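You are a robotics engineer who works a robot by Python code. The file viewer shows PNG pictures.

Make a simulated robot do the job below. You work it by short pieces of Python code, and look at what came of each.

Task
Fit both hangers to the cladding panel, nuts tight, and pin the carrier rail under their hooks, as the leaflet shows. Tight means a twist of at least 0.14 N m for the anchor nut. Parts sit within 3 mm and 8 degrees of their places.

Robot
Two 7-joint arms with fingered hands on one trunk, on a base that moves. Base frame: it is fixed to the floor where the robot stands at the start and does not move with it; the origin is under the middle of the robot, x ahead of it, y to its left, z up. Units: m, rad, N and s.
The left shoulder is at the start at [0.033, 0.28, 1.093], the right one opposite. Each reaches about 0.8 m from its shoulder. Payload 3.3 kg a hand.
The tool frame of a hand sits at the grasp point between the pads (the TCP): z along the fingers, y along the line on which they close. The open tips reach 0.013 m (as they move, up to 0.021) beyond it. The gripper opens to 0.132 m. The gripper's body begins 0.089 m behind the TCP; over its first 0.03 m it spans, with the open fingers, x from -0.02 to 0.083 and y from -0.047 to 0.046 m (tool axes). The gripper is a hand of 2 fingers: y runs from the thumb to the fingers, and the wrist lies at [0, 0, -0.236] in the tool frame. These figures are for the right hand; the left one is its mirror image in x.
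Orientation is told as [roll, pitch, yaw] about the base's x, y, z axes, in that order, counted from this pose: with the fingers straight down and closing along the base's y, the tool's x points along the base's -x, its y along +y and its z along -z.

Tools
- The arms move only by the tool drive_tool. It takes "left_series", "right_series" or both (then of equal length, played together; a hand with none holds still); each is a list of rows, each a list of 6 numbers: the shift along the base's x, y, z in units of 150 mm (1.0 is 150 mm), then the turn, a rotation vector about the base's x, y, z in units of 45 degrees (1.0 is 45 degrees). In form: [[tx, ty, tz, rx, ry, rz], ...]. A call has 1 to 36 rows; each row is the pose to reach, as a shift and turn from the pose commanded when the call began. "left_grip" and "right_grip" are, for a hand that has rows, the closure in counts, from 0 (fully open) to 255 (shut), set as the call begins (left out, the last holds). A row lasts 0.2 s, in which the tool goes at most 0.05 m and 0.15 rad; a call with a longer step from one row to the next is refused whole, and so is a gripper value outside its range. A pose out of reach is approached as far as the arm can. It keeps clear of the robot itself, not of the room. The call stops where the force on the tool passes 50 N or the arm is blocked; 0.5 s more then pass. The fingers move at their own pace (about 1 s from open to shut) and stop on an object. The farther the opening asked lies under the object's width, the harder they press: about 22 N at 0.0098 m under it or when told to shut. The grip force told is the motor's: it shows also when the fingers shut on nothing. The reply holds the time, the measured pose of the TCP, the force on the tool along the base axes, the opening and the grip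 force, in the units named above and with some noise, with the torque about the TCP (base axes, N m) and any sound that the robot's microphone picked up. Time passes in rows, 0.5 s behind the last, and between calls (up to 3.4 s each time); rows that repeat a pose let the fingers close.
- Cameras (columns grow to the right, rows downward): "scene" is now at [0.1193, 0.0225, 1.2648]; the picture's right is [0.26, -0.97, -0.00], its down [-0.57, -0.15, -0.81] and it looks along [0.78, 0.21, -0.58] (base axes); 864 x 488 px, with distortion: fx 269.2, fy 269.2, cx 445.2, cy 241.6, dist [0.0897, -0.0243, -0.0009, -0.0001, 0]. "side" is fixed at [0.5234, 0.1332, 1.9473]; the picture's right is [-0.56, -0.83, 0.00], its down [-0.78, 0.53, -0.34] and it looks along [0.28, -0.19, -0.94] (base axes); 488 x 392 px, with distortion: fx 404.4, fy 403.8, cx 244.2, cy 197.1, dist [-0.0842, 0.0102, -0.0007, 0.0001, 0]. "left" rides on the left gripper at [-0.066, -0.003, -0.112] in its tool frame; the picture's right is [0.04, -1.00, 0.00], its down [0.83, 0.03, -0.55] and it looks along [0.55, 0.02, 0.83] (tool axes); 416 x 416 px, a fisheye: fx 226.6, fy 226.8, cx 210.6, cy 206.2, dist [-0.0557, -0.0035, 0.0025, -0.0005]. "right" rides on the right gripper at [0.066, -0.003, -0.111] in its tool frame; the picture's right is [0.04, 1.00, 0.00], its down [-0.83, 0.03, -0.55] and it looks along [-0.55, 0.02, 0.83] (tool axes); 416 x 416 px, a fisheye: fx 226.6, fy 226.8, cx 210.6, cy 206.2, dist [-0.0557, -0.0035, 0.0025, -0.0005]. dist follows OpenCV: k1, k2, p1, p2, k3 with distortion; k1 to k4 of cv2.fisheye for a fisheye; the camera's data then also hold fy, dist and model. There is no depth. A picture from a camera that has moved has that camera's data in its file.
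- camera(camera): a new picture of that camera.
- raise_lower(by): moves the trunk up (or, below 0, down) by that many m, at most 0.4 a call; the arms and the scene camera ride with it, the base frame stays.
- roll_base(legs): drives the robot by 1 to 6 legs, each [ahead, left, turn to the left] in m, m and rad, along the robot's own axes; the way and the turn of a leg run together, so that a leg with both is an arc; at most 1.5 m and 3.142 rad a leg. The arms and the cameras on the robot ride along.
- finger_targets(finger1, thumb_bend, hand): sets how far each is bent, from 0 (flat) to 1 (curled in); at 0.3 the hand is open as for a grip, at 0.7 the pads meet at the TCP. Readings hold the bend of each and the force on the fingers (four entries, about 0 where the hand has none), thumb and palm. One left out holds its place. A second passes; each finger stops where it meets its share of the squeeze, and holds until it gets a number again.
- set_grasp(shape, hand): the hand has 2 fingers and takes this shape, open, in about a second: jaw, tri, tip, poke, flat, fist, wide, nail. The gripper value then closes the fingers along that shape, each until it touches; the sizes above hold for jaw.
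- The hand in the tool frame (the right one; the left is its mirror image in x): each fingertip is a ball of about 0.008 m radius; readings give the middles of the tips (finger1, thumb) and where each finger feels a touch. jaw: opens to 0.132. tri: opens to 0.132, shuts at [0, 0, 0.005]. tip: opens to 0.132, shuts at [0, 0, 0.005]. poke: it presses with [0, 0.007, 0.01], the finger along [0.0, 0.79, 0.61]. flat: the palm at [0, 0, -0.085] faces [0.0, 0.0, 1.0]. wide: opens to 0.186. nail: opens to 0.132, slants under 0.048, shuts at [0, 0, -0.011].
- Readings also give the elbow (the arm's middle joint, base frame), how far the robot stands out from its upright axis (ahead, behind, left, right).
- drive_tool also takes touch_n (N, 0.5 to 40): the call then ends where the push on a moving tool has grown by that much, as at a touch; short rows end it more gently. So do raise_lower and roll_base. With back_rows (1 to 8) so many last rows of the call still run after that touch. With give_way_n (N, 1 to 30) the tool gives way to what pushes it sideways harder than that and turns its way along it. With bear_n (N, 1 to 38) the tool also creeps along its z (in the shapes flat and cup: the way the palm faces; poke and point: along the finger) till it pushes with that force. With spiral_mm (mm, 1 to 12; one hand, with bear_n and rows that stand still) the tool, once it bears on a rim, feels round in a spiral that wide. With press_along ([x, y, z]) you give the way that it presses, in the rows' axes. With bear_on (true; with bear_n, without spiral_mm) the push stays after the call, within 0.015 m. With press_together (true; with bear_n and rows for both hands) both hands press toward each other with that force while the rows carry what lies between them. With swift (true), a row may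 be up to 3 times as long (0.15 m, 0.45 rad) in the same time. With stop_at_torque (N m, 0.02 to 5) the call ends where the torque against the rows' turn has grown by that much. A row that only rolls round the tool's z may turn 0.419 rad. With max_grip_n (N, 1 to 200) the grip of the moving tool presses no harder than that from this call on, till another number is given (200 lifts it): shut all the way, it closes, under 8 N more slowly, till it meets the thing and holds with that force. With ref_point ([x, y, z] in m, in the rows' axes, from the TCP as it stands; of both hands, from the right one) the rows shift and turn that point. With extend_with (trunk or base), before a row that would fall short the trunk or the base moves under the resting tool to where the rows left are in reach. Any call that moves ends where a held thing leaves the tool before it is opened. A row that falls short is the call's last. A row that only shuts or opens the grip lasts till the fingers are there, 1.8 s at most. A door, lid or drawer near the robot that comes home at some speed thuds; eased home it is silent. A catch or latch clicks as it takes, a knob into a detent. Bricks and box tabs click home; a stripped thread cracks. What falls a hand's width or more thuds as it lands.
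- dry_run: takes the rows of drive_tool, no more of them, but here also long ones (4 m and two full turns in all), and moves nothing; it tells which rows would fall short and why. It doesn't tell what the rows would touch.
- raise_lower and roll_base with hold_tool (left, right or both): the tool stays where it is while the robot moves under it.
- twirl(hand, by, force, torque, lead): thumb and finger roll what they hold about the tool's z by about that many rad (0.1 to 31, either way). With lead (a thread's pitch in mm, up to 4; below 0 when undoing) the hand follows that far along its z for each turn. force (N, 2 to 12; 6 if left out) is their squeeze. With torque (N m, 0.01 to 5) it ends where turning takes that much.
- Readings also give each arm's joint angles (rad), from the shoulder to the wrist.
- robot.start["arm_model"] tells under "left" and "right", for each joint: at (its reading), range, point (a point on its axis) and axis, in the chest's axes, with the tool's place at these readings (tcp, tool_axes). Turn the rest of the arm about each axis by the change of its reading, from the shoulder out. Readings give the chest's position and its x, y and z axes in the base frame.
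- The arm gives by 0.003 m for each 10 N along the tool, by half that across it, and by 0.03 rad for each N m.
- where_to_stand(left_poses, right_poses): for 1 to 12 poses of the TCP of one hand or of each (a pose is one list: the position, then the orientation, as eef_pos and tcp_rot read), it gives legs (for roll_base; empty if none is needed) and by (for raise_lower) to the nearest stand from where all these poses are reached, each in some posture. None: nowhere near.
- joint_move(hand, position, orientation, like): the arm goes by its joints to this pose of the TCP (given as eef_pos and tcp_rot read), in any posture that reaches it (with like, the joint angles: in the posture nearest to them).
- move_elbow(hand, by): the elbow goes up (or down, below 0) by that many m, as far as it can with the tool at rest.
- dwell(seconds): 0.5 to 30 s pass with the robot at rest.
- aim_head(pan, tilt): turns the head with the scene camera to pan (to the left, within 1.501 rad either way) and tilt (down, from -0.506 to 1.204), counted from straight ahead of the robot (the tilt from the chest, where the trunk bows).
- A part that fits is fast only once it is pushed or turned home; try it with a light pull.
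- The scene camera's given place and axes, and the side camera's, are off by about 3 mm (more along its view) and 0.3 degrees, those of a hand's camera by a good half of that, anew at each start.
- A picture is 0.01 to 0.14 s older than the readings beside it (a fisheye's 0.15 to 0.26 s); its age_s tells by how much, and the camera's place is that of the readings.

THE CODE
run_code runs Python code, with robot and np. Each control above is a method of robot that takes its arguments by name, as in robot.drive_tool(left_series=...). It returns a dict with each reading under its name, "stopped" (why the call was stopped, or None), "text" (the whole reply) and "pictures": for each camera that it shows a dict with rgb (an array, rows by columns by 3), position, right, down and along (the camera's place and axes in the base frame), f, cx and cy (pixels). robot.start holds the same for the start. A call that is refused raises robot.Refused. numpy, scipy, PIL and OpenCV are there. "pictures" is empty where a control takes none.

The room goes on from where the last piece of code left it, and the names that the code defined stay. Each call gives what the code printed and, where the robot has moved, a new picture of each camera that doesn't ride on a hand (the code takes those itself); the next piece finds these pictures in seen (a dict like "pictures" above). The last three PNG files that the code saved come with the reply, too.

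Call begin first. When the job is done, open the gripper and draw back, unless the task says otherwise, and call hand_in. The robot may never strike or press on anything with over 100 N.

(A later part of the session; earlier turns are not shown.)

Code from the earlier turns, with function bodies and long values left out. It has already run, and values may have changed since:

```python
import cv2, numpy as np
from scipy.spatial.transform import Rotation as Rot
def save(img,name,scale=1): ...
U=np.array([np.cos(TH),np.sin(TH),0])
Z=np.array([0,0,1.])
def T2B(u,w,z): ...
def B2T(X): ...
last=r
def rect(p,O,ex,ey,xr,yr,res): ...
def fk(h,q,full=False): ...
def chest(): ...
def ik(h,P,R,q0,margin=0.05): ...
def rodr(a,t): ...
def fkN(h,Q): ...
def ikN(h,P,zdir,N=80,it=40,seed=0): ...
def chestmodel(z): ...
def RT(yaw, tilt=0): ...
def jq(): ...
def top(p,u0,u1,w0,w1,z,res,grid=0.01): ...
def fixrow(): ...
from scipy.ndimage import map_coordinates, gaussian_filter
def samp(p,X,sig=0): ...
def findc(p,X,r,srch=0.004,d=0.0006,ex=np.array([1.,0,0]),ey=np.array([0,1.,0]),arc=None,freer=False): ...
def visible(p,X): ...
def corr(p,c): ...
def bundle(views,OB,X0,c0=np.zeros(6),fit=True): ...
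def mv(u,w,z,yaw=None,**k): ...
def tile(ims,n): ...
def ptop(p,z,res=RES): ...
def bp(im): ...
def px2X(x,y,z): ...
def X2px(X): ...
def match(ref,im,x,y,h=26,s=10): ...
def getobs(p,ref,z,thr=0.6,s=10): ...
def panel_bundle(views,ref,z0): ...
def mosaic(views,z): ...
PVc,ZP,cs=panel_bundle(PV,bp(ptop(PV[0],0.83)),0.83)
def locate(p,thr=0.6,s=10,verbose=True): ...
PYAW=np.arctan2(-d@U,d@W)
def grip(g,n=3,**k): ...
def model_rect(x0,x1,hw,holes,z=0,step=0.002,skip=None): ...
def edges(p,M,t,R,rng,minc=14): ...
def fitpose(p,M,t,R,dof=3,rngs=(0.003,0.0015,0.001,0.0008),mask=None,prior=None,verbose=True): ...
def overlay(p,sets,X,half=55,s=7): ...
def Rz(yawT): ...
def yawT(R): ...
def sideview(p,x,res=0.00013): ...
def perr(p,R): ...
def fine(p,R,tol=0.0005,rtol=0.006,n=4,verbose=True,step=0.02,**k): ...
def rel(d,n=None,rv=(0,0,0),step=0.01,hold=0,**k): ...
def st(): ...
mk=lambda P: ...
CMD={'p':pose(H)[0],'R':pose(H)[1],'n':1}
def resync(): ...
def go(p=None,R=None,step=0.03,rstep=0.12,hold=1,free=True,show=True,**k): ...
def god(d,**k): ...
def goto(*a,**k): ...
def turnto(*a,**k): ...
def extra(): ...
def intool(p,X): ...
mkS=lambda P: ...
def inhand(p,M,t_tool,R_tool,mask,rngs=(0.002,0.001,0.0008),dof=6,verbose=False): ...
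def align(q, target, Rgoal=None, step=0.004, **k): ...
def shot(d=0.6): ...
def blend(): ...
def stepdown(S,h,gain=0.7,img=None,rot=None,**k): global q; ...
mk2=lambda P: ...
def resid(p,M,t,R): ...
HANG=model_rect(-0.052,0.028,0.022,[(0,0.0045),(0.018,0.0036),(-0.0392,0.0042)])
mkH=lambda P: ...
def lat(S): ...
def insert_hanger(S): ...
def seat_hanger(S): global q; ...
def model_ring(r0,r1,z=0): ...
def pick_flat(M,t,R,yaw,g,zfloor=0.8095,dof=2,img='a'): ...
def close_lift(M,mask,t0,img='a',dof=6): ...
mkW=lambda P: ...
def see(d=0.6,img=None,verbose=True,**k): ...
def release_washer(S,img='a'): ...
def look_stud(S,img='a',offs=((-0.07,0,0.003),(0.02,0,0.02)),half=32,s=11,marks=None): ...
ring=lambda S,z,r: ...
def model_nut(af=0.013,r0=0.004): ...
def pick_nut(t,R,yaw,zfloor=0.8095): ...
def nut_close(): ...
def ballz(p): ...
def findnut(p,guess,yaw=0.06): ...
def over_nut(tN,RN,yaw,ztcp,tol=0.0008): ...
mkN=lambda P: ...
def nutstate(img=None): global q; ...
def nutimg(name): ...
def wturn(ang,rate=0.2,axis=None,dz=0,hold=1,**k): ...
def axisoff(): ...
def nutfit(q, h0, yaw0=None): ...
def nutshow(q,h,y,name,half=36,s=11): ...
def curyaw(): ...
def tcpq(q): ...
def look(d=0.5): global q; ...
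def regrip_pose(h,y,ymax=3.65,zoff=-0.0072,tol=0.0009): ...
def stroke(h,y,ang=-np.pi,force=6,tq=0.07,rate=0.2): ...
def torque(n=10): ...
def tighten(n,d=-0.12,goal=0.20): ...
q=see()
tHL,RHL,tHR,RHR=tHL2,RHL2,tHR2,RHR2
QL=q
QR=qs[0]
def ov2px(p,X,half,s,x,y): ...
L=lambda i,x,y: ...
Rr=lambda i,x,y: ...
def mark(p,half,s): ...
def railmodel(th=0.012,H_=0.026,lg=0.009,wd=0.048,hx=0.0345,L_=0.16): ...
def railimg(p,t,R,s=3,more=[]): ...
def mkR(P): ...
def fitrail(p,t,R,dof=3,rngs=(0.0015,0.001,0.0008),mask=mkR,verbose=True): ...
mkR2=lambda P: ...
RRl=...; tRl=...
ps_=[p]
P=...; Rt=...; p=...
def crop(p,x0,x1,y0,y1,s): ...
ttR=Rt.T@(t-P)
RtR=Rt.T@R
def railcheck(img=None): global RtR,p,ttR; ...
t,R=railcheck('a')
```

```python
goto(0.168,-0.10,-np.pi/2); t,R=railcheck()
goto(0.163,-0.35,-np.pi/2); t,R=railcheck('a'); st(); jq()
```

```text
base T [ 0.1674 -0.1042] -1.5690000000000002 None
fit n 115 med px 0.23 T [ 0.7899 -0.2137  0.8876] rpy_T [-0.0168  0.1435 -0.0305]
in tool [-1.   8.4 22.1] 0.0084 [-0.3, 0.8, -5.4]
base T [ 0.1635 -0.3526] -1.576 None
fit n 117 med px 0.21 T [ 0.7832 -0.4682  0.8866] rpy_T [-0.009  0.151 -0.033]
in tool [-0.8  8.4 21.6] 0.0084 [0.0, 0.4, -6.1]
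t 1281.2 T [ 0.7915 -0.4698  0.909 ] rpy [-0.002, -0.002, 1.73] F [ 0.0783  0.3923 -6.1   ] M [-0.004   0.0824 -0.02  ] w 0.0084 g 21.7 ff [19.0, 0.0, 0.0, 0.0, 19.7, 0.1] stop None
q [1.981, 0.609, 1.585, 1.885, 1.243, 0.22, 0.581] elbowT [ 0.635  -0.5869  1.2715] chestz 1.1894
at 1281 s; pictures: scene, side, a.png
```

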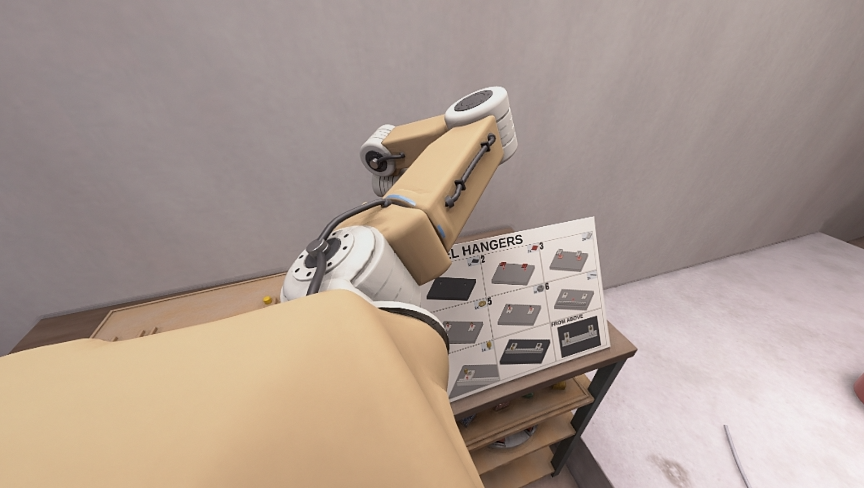

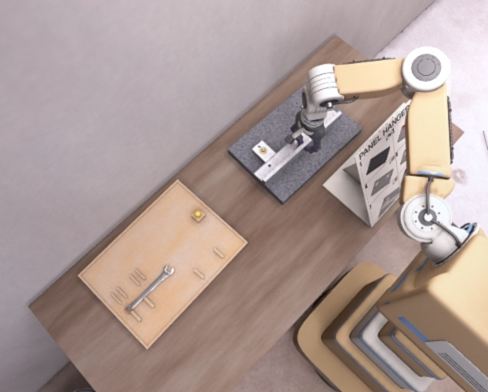

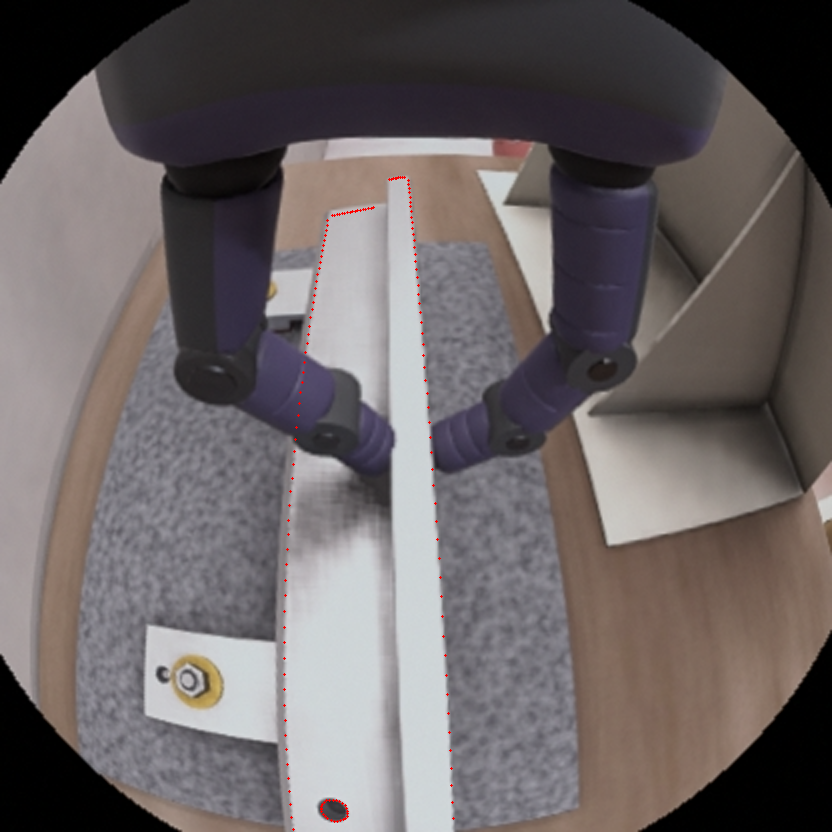

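```python
HLh,s1,r1=findc(QL,tHL+RHL@np.array([-0.0392,0,0]),0.0042,0.002,freer=True)
HRh,s2,r2=findc(QR,tHR+RHR@np.array([-0.0392,0,0]),0.0042,0.002,freer=True)
print(B2T(HLh),r1,B2T(HRh),r2); dd=B2T(HLh-HRh); print(np.linalg.norm(dd),-np.arctan2(dd[0],dd[1]))
RF=Rz(PYAW); tF=HLh-RF@np.array([0.0345,0.11,0]); tF[2]=ZP; print('final',B2T(tF))
ex,ey=RF[:,0],RF[:,1]
def seerail(dof=6,img=None,rngs=(0.002,0.001,0.0008),mask=None):
    global q,ttR,RtR
    p=shot(); q=locate(p,verbose=False); q['tcp']=tcpq(q); P,Rt=q['tcp']
    t,R=fitrail(q,P+Rt@ttR,Rt@RtR,dof=dof,mask=mask or mkR2,rngs=rngs,verbose=False); ttR=Rt.T@(t-P); RtR=Rt.T@R
    q['t']=t;q['R']=R
    print('rail-final',np.round(RF.T@(t-tF)*1e3,1),'rpy',np.round(Rot.from_matrix(RF.T@R).as_euler('xyz'),3),'tcp',np.round(RF.T@(P-tF)*1e3,1),'in tool',np.round(ttR*1e3,1),'reg',np.round(B2T(P-p['tcp'][0])*1e3,1),'F',np.round(B2T(last['left_wrist_force']),1))
    if img: save(railimg(q,t,R,3,[(HANG[0]@RHL.T+tHL,(0,255,0)),(HANG[0]@RHR.T+tHR,(0,255,0))]),img)
    return t,R
go(tF-0.036*ex+0.048*Z+0.001*ey,R=RT(np.pi/2+PYAW),step=0.008)
t,R=seerail(img='a'); jq()
```

```text
[ 0.8444 -0.3973  0.846 ] 0.004111303072335342 [ 0.8382 -0.6175  0.845 ] 0.004198623933008974
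0.22026125600070331 -0.028325094176254364
final [ 0.8063 -0.5061  0.831 ]
t 1283.0 T [ 0.7687 -0.5045  0.8782] rpy [-0.002, -0.002, 1.73] F [-0.7448 -1.177  -6.4   ] M [-0.002   0.0922 -0.01  ] w 0.0084 g 22.1 ff [19.2, 0.0, 0.0, 0.0, 19.6, 0.1] stop None
rail-final [-45.3   1.6  25.8] rpy [-0.006  0.157 -0.003] tcp [-36.7   0.6  47.4] in tool [-0.9  8.5 21.7] reg [0.6 0.6 2.1] F [ 0.5 -0.5 -6.5]
q [1.943, 0.522, 1.761, 1.929, 1.124, 0.154, 0.653] elbowT [ 0.6116 -0.6082  1.2675] chestz 1.1908
at 1284 s; pictures: scene, side, a.png
```

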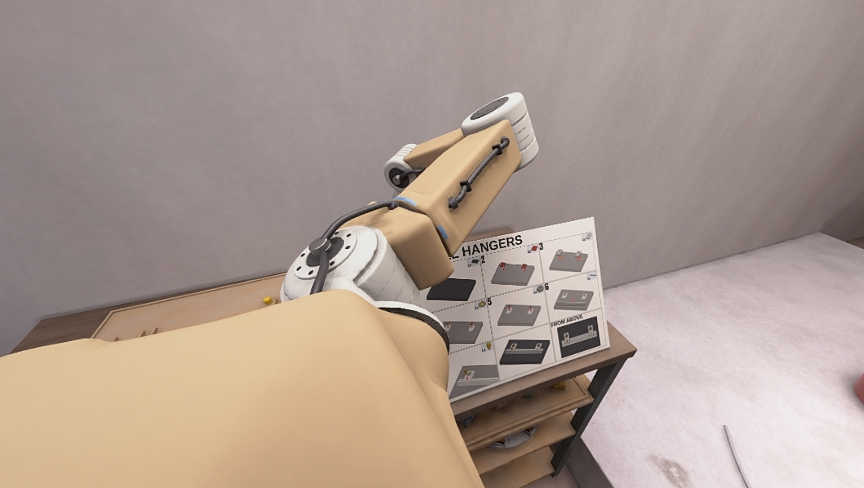

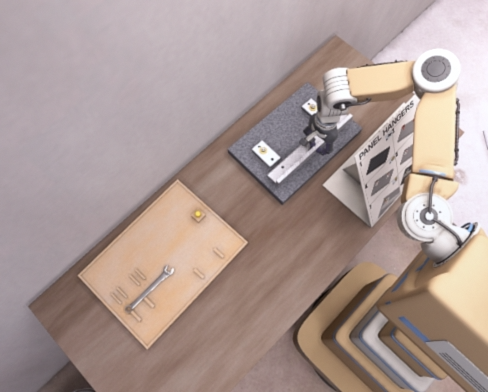

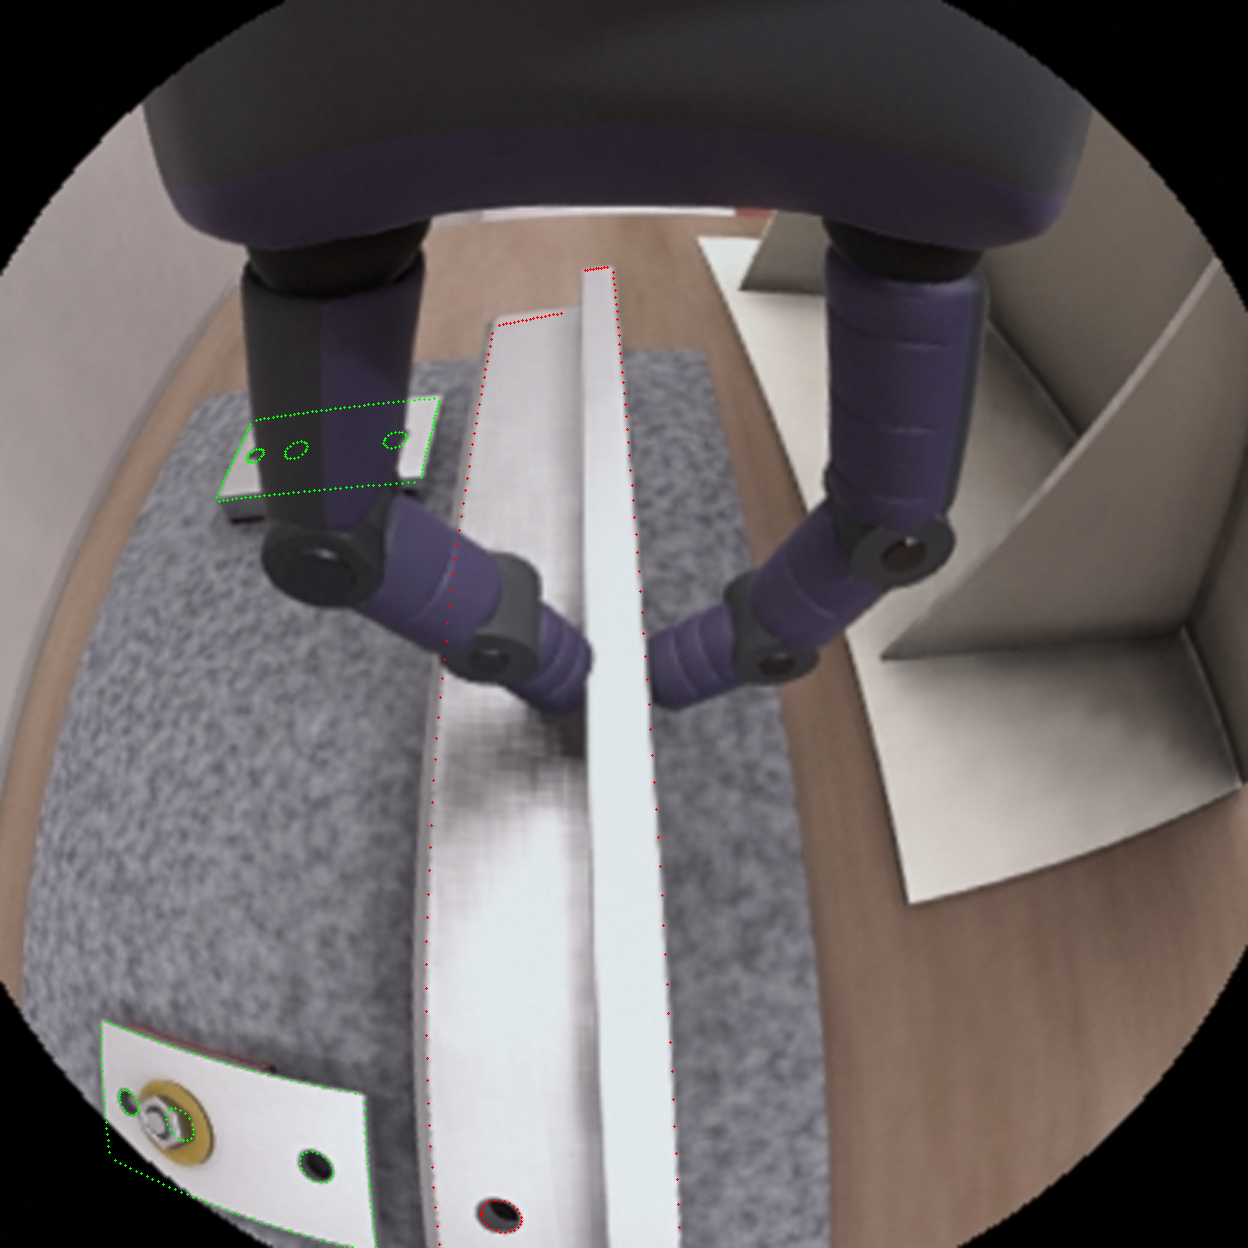

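```python
god(-0.013*Z+0.003*ex-0.0008*ey,step=0.003,touch_n=3)
for i in range(10):
    r=god(-0.0018*Z,step=0.001,hold=2,show=False)
    t,R=seerail()
    if last['left_wrist_force'][2]>-0.3: break
t,R=seerail(img='a')
```

```text
t 1285.0 T [ 0.7736 -0.5055  0.8653] rpy [-0.002, -0.002, 1.73] F [ 0.6082 -0.5293 -6.3   ] M [-0.0098  0.0529  0.01  ] w 0.0084 g 21.8 ff [19.1, 0.0, 0.0, 0.1, 19.7, 0.1] stop None
rail-final [-41.9   0.3  11.4] rpy [-0.008  0.156 -0.005] tcp [-33.3  -0.6  33.1] in tool [-0.9  8.6 21.7] reg [ 0.9  0.3 -0.4] F [ 0.3 -1.1 -6.8]
rail-final [-41.4  -0.7   9.7] rpy [-0.01   0.155 -0.005] tcp [-32.9  -1.8  31.5] in tool [-0.9  8.5 21.8] reg [-0.   1.2 -0.9] F [ 0.7 -0.6 -5.8]
rail-final [-41.5  -0.    7.4] rpy [-0.005  0.153 -0.004] tcp [-33.   -1.1  29.5] in tool [-1.   8.5 22.2] reg [0.6 0.5 0.1] F [ 0.2  0.3 -5.7]
rail-final [-40.9   0.1   4.6] rpy [ 0.005  0.137 -0.002] tcp [-32.7  -1.5  28.3] in tool [-1.5  8.2 23.8] reg [-0.8 -0.1  0.7] F [-0.7 -0.2 -6.7]
rail-final [-41.1   0.7   4.6] rpy [ 0.004  0.131 -0.004] tcp [-33.   -0.8  27.3] in tool [-1.4  8.1 22.7] reg [0.5 0.6 1.1] F [-0.  -0.6 -5.4]
rail-final [-40.1   0.2   2. ] rpy [ 0.002  0.092 -0.004] tcp [-32.7  -1.3  24.9] in tool [-1.5  7.5 22.8] reg [ 0.2  1.6 -0.6] F [ 0.4  0.5 -3.6]
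rail-final [-40.7  -0.2   0.8] rpy [ 0.004  0.062 -0.002] tcp [-33.6  -1.7  23.6] in tool [-1.4  7.1 22.8] reg [0.7 0.8 0. ] F [-0.2 -0.8 -1.3]
rail-final [-40.6  -0.    0.2] rpy [ 0.004  0.056 -0.002] tcp [-33.6  -1.6  23.2] in tool [-1.5  7.  23. ] reg [0.8 0.8 0.1] F [-1.5 -0.6  3.1]
rail-final [-40.6   0.    0.2] rpy [ 0.004  0.056 -0.002] tcp [-33.6  -1.6  23.2] in tool [-1.5  7.  23. ] reg [0.8 0.8 0.1] F [-1.5 -1.1  2.2]
at 1298 s; pictures: scene, side, a.png
```

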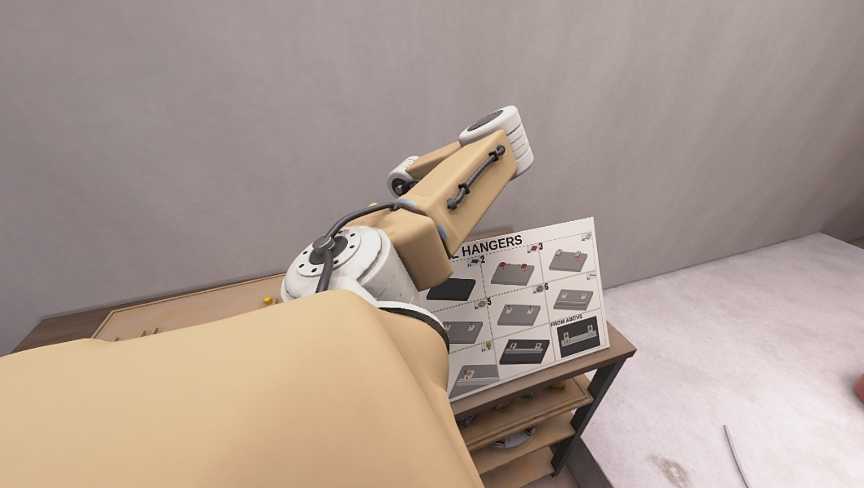

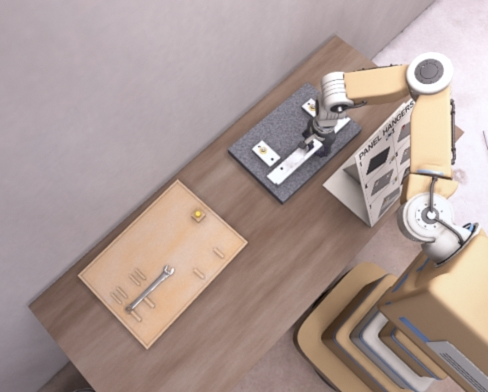

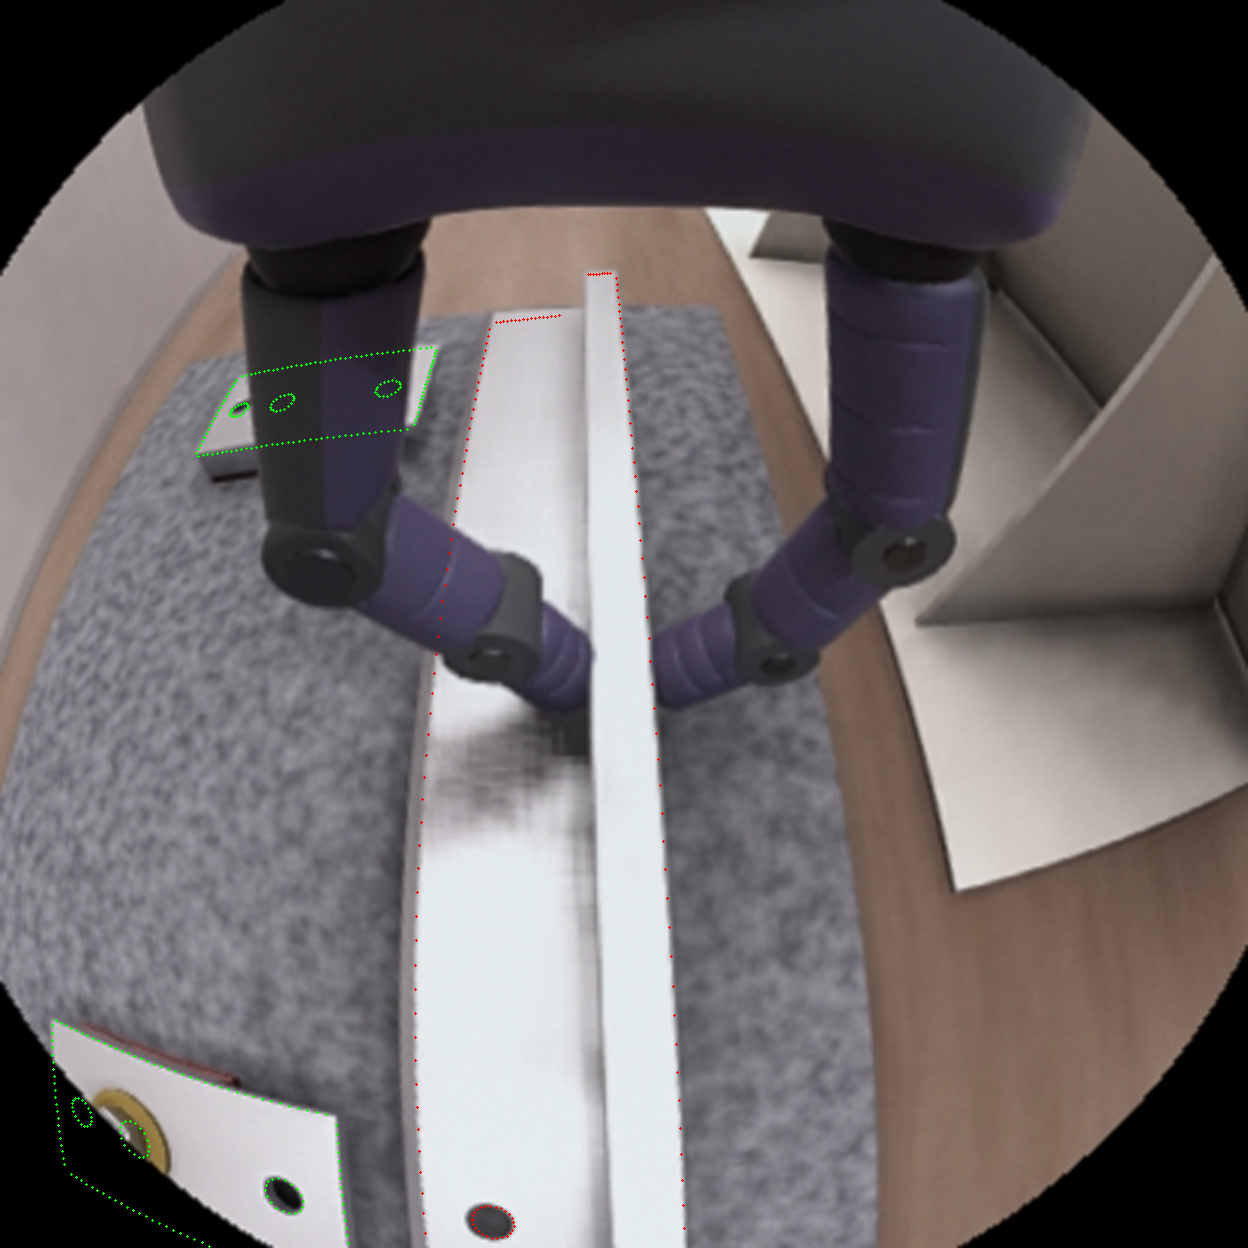

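```python
god(0.0005*Z,hold=4,left_grip=205)
look(); t0=q_t=tF-0.040*ex
t,R=fitrail(q,t0,RF,dof=3,mask=mkR2,rngs=(0.002,0.001,0.0008)); print(np.round(RF.T@(t-tF)*1e3,1),yawT(R)-PYAW)
t6,R6=fitrail(q,t,R,dof=6,mask=mkR2,rngs=(0.001,0.0008)); print(np.round(RF.T@(t6-tF)*1e3,1))
hc,s,rr=findc(q,t+R@np.array([0.0345,0.11,0.009]),0.004,0.002,freer=True); print('hole',np.round(RF.T@(hc-HLh)*1e3,1),rr)
hk,s,rr=findc(q,HLh,0.0042,0.002,freer=True); print('hook hole',np.round(RF.T@(hk-HLh)*1e3,1),rr)
save(railimg(q,t,R,3,[(HANG[0]@RHL.T+tHL,(0,255,0)),(HANG[0]@RHR.T+tHR,(0,255,0))]),'a')
```

```text
t 1300.6 T [ 0.7727 -0.5083  0.8549] rpy [-0.009, -0.002, 1.73] F [-3.2949  0.3517  8.1   ] M [-0.0647 -0.1706 -0.02  ] w 0.0268 g 0.1 ff [0.0, 0.0, 0.0, 0.1, 9.6, 0.1] stop None
fit n 100 med px 0.26 T [ 0.766  -0.5052  0.831 ] rpy_T [ 0.      0.     -0.0374]
[-40.3  -0.4   0. ] -0.004396934626042313
fit n 121 med px 0.16 T [ 0.7656 -0.5053  0.8349] rpy_T [ 0.0047  0.0944 -0.0362]
[-40.8  -0.5   3.9]
hole [-38.8  -0.2  -6. ] 0.004374129541646413
hook hole [0.3 0.  0. ] 0.004288440459551553
at 1301 s; pictures: scene, side, a.png
```

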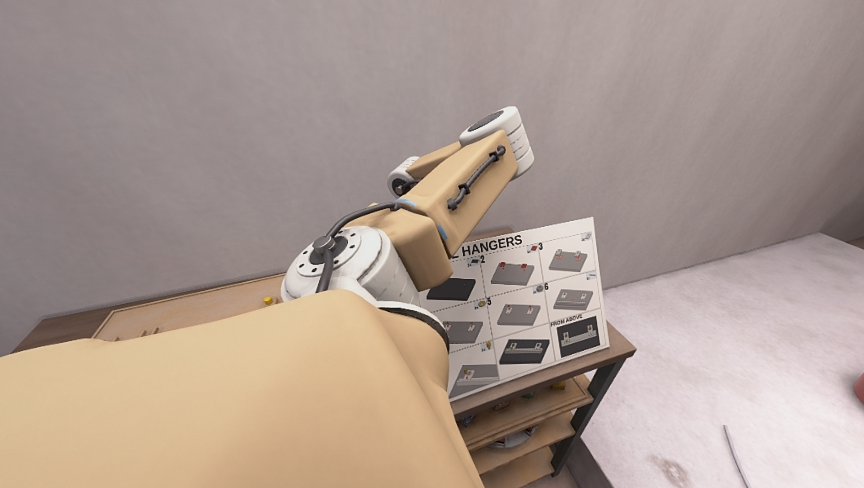

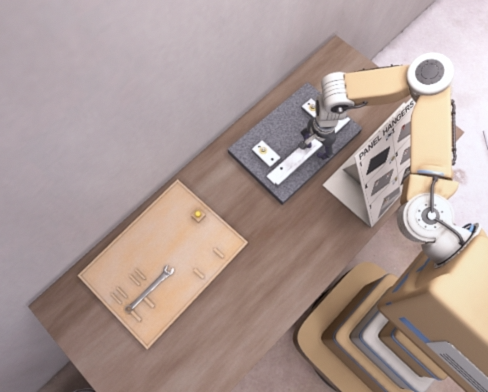

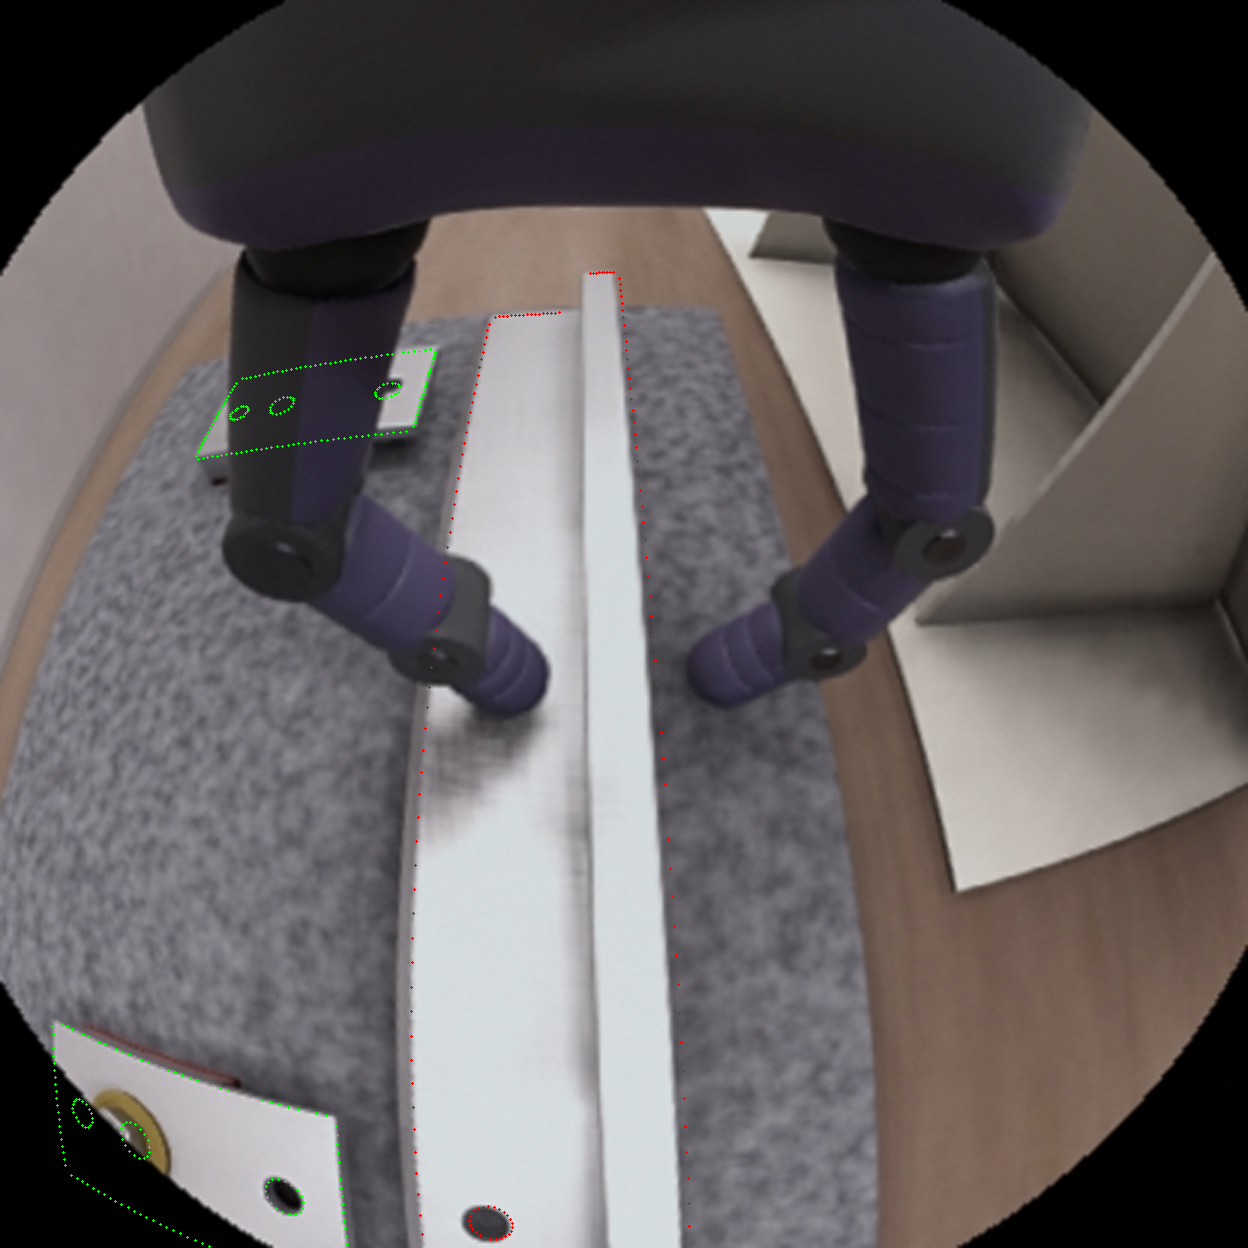

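```python
god(0.0035*Z,step=0.002); look()
def profile(q,y0,y1,z,x0=-0.05,x1=0.025):
    xs=np.arange(x0,x1,0.0001); ys=np.linspace(y0,y1,30)
    X=tF+xs[None,:,None]*ex+ys[:,None,None]*ey+z*Z
    c=samp(q,X).mean(0); c=gaussian_filter(c,(1.5,0)); g=np.linalg.norm(c[4:]-c[:-4],axis=1)
    return [(round(xs[j+2]*1e3,1),int(g[j])) for j in range(1,len(g)-1) if g[j]>=g[j-1] and g[j]>g[j+1] and g[j]>4]
for y0,y1 in ((0.05,0.07),(0.025,0.04),(-0.07,-0.05),(-0.15,-0.135)):
    print(y0,'z26',profile(q,y0,y1,0.026,-0.05,-0.02),'z9',profile(q,y0,y1,0.009,-0.01,0.02))
im=rect(q,tF+0.009*Z,-ey,ex,(-0.135,0.18),(-0.055,0.07),0.0002); save(im,'a')
```

```text
t 1302.2 T [ 0.7735 -0.5069  0.856 ] rpy [-0.003, -0.004, 1.731] F [ 0.0002 -0.5099  0.6   ] M [-0.0216 -0.0059  0.03  ] w 0.0283 g 0.1 ff [0.1, 0.1, 0.1, 0.1, 0.0, 0.0] stop None
0.05 z26 [(np.float64(-39.6), 4), (np.float64(-38.2), 78), (np.float64(-27.1), 53), (np.float64(-25.9), 20), (np.float64(-23.4), 12)] z9 [(np.float64(8.2), 43), (np.float64(11.1), 31), (np.float64(13.2), 4), (np.float64(14.5), 4)]
0.025 z26 [(np.float64(-39.8), 5), (np.float64(-38.2), 69), (np.float64(-27.0), 62), (np.float64(-25.7), 16), (np.float64(-22.9), 13)] z9 [(np.float64(7.8), 39), (np.float64(10.9), 32), (np.float64(12.7), 5), (np.float64(13.4), 4), (np.float64(14.5), 5), (np.float64(15.7), 4)]
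-0.07 z26 [(np.float64(-38.7), 51), (np.float64(-27.5), 32), (np.float64(-26.6), 9), (np.float64(-23.0), 4)] z9 [(np.float64(7.5), 31), (np.float64(10.5), 11)]
-0.15 z26 [(np.float64(-39.2), 21), (np.float64(-28.4), 19)] z9 [(np.float64(6.9), 19)]
at 1303 s; pictures: scene, side, a.png
```

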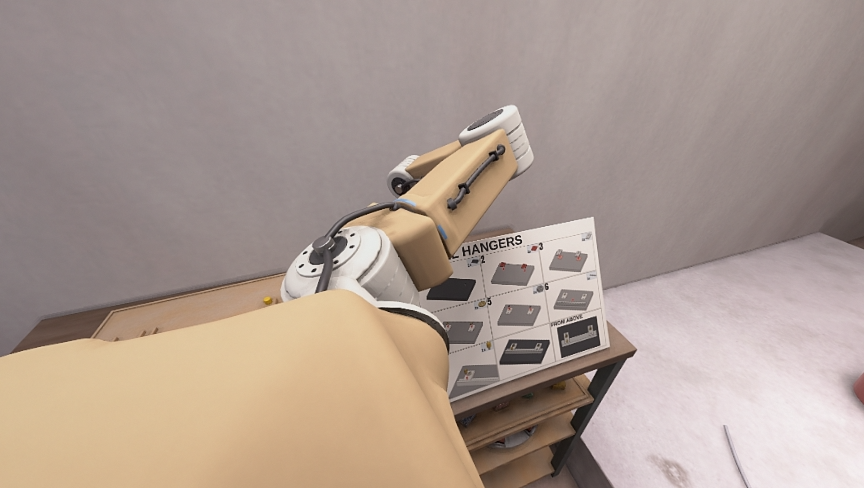

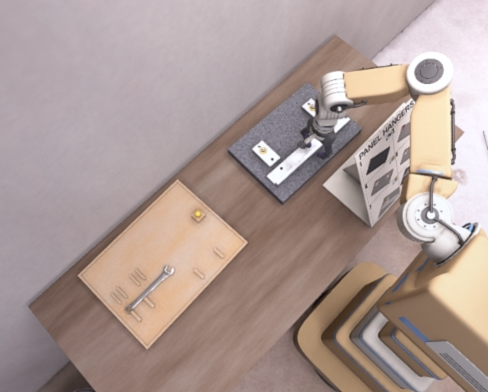

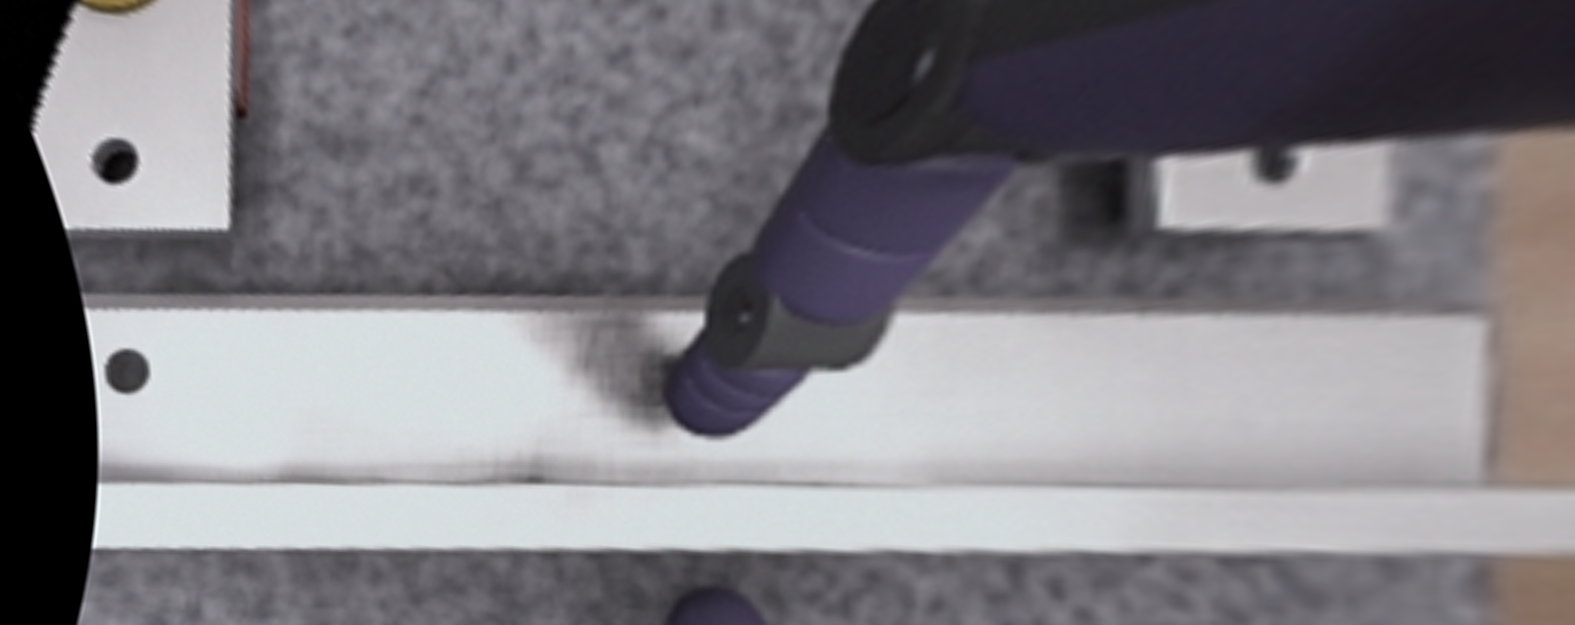

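```python
RAIL=railmodel(wd=0.0463,hx=0.034)
tF=HLh-RF@np.array([0.034,0.11,0]); tF[2]=ZP
tr,Rr_=fitrail(q,tF-0.0388*ex,RF,dof=3,mask=mkR2,rngs=(0.0012,0.0008,0.0008)); print(np.round(RF.T@(tr-tF)*1e3,1),yawT(Rr_)-PYAW)
def flat(dx=0,img=None):
    global tr,Rr_
    look(); P,Rt=q['tcp']
    g=P+Rt@ttR; g[2]=ZP
    tr,Rr_=fitrail(q,g,Rr_,dof=3,mask=lambda P_:mkR2(P_)&~((P_[:,0]>0.025)&(np.abs(np.abs(P_[:,1])-0.11)<0.035)&(dx>0))&~((P_[:,0]>0.03)&(P_[:,1]<-0.04)&(P_[:,1]>-0.145)&(dx>0)),rngs=(0.0015,0.001,0.0008),verbose=False)
    print('rail-final',np.round(RF.T@(tr-tF)*1e3,1),'yaw %.4f'%(yawT(Rr_)-PYAW),'tcp',np.round(RF.T@(P-tF)*1e3,1),'F',np.round(B2T(last['left_wrist_force']),1),'M',np.round(B2T(last['left_ft_torque']),2),'w',last['left_width'])
    if img: save(railimg(q,tr,Rr_,3,[(HANG[0]@RHL.T+tHL,(0,255,0)),(HANG[0]@RHR.T+tHR,(0,255,0))]),img)
P,Rt=q['tcp']; tips=np.mean(last['left_fingertips'],0); tips[2]=0
e=tr+Rr_@np.array([0.006,0,0.0255])-(P+Rt@tips); print(RF.T@e*1e3)
god(e*0.8,show=False); look(); P,Rt=q['tcp']; ttR=Rt.T@(tr-P)
god(0*Z,hold=7,left_grip=255,max_grip_n=14); flat()
for i in range(3):
    P,Rt=q['tcp']; ttR=Rt.T@(tr-P)
    r=god(0.005*ex,step=0.0015,touch_n=10,show=False); print(r['stopped']); flat(1)
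    if r['stopped']: break
flat(1,'a')
```

```text
fit n 123 med px 0.20 T [ 0.7678 -0.5047  0.831 ] rpy_T [ 0.      0.     -0.0372]
[-39.    0.1   0. ] -0.004143191961888747
[-0.6312  1.1738  1.2513]
t 1306.0 T [ 0.7719 -0.5058  0.8572] rpy [-0.003, -0.004, 1.731] F [ 1.9222 -0.5876 -0.1   ] M [-0.0059  0.0216  0.    ] w 0.0066 g 14.0 ff [12.6, 0.0, 0.0, 0.0, 14.3, 0.0] stop None
rail-final [-40.1  -0.4   0. ] yaw -0.0044 tcp [-33.5  -0.9  25.5] F [ 1.9  0.5 -0.3] M [0.03 0.03 0.02] w 0.0066
None
rail-final [-35.8   0.3   0. ] yaw -0.0034 tcp [-28.7  -0.7  25.2] F [-1.6  0.3  0.1] M [-0.01  0.    0.02] w 0.0065
None
rail-final [-31.2   0.7   0. ] yaw -0.0067 tcp [-24.2  -0.9  25. ] F [-0.5  0.5 -0.9] M [0.   0.02 0.  ] w 0.0073
None
rail-final [-27.7   1.5   0. ] yaw -0.0059 tcp [-20.6  -0.1  25.1] F [-1.6  0.6  0.5] M [-0.01  0.02 -0.03] w 0.0073
rail-final [-27.7   0.5   0. ] yaw -0.0058 tcp [-20.6  -0.1  25.1] F [-2.6  0.6  0.7] M [-0.01  0.   -0.01] w 0.0073
at 1312 s; pictures: scene, side, a.png
```

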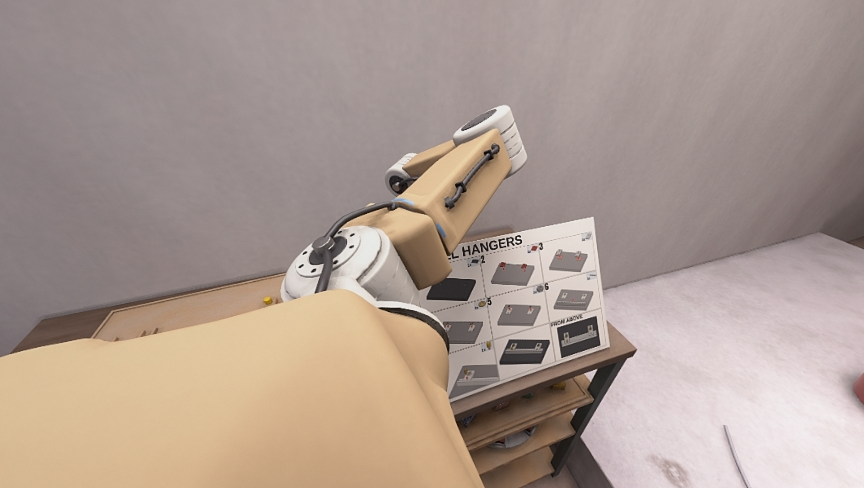

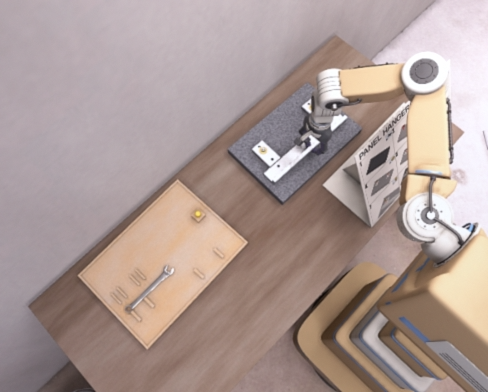

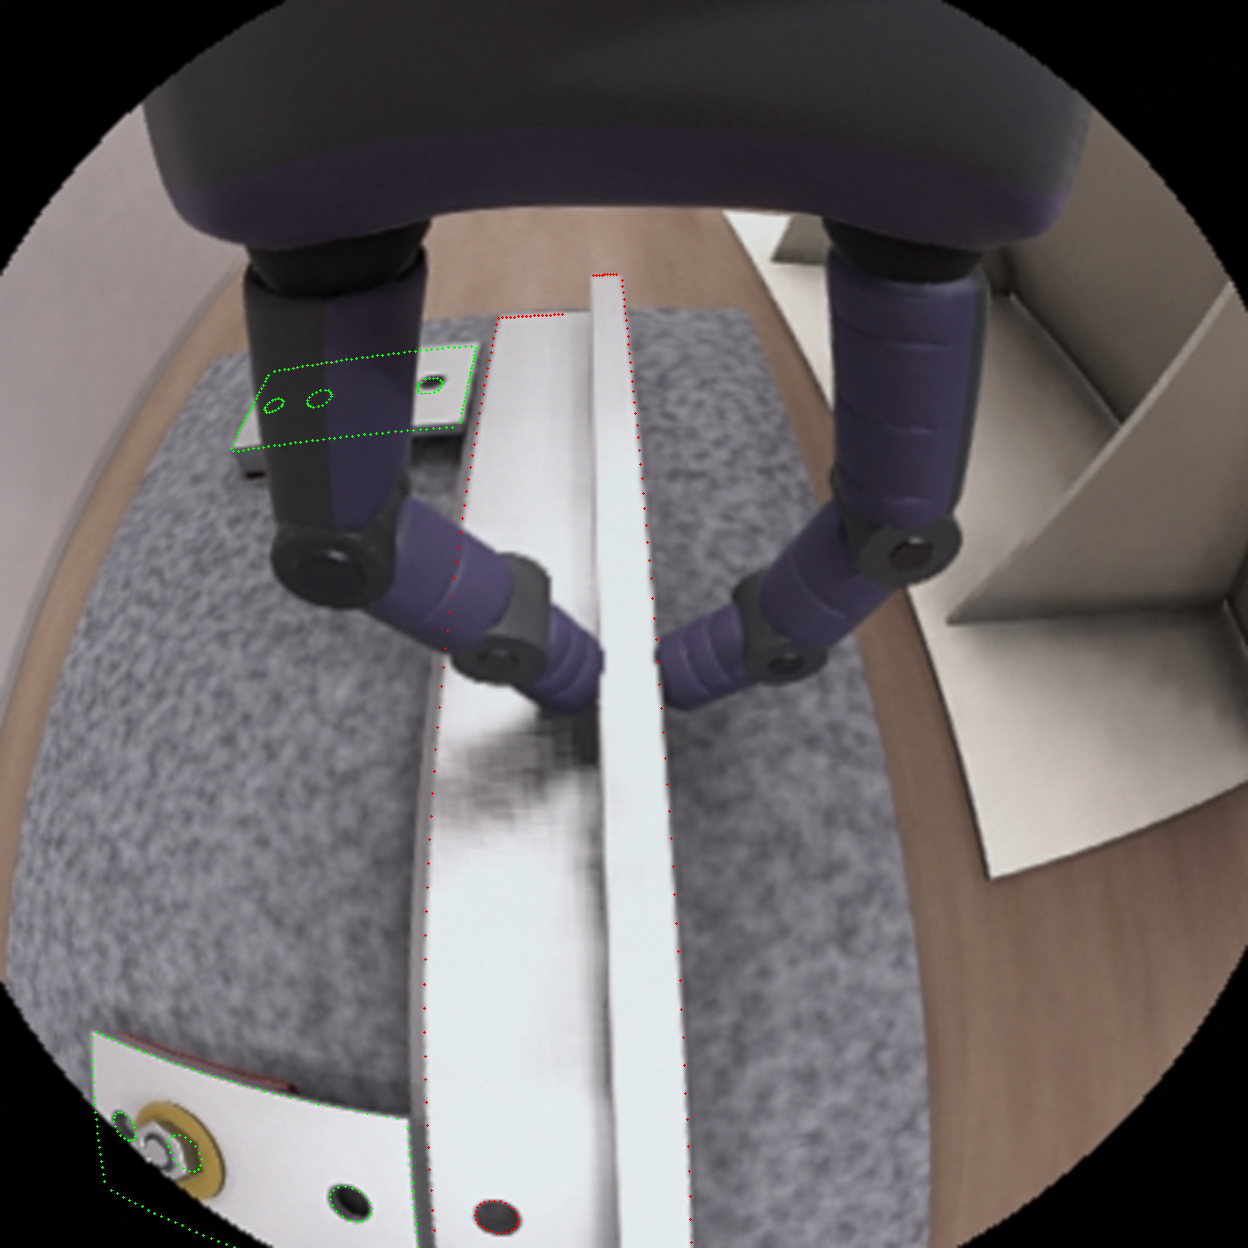

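```python
for i in range(5):
    P,Rt=q['tcp']; ttR=Rt.T@(tr-P); e=RF.T@(tF-tr); dy=(PYAW+0.001)-yawT(Rr_)
    r=god(0.0042*ex+0.5*e[1]*ey,R=Rot.from_rotvec([0,0,0.6*dy]).as_matrix()@CMD['R'],step=0.0015,touch_n=8,show=False); print(r['stopped']); flat(1)
    if r['stopped'] or abs(B2T(last['left_wrist_force'])[0])>7: break
flat(1,'a')
```

```text
None
rail-final [-23.6  -0.3   0. ] yaw 0.0001 tcp [-16.5  -0.5  25. ] F [-2.  -0.1  1.4] M [-0.01 -0.02 -0.02] w 0.007
None
rail-final [-18.4  -0.1   0. ] yaw 0.0022 tcp [-11.5  -0.5  25.3] F [-0.2 -0.4 -0.3] M [ 0.03 -0.02 -0.03] w 0.0069
None
rail-final [-14.7   0.4   0. ] yaw 0.0040 tcp [-7.7 -0.8 25.2] F [-1.2  1.   0.7] M [-0.03  0.01 -0.03] w 0.0064
None
rail-final [-9.6 -0.1  0. ] yaw 0.0067 tcp [-2.6 -1.3 25.2] F [-2.1  1.2  0.1] M [-0.01  0.02  0.02] w 0.0064
None
rail-final [-6.1 -0.5  0. ] yaw 0.0073 tcp [ 0.8 -1.8 25.3] F [-2.  -0.4  0.1] M [-0.   -0.01  0.01] w 0.007
rail-final [-6.1 -0.3  0. ] yaw 0.0074 tcp [ 0.7 -1.8 25.2] F [-1.7 -0.1  0.3] M [-0.01  0.    0.  ] w 0.007
at 1320 s; pictures: scene, side, a.png
```

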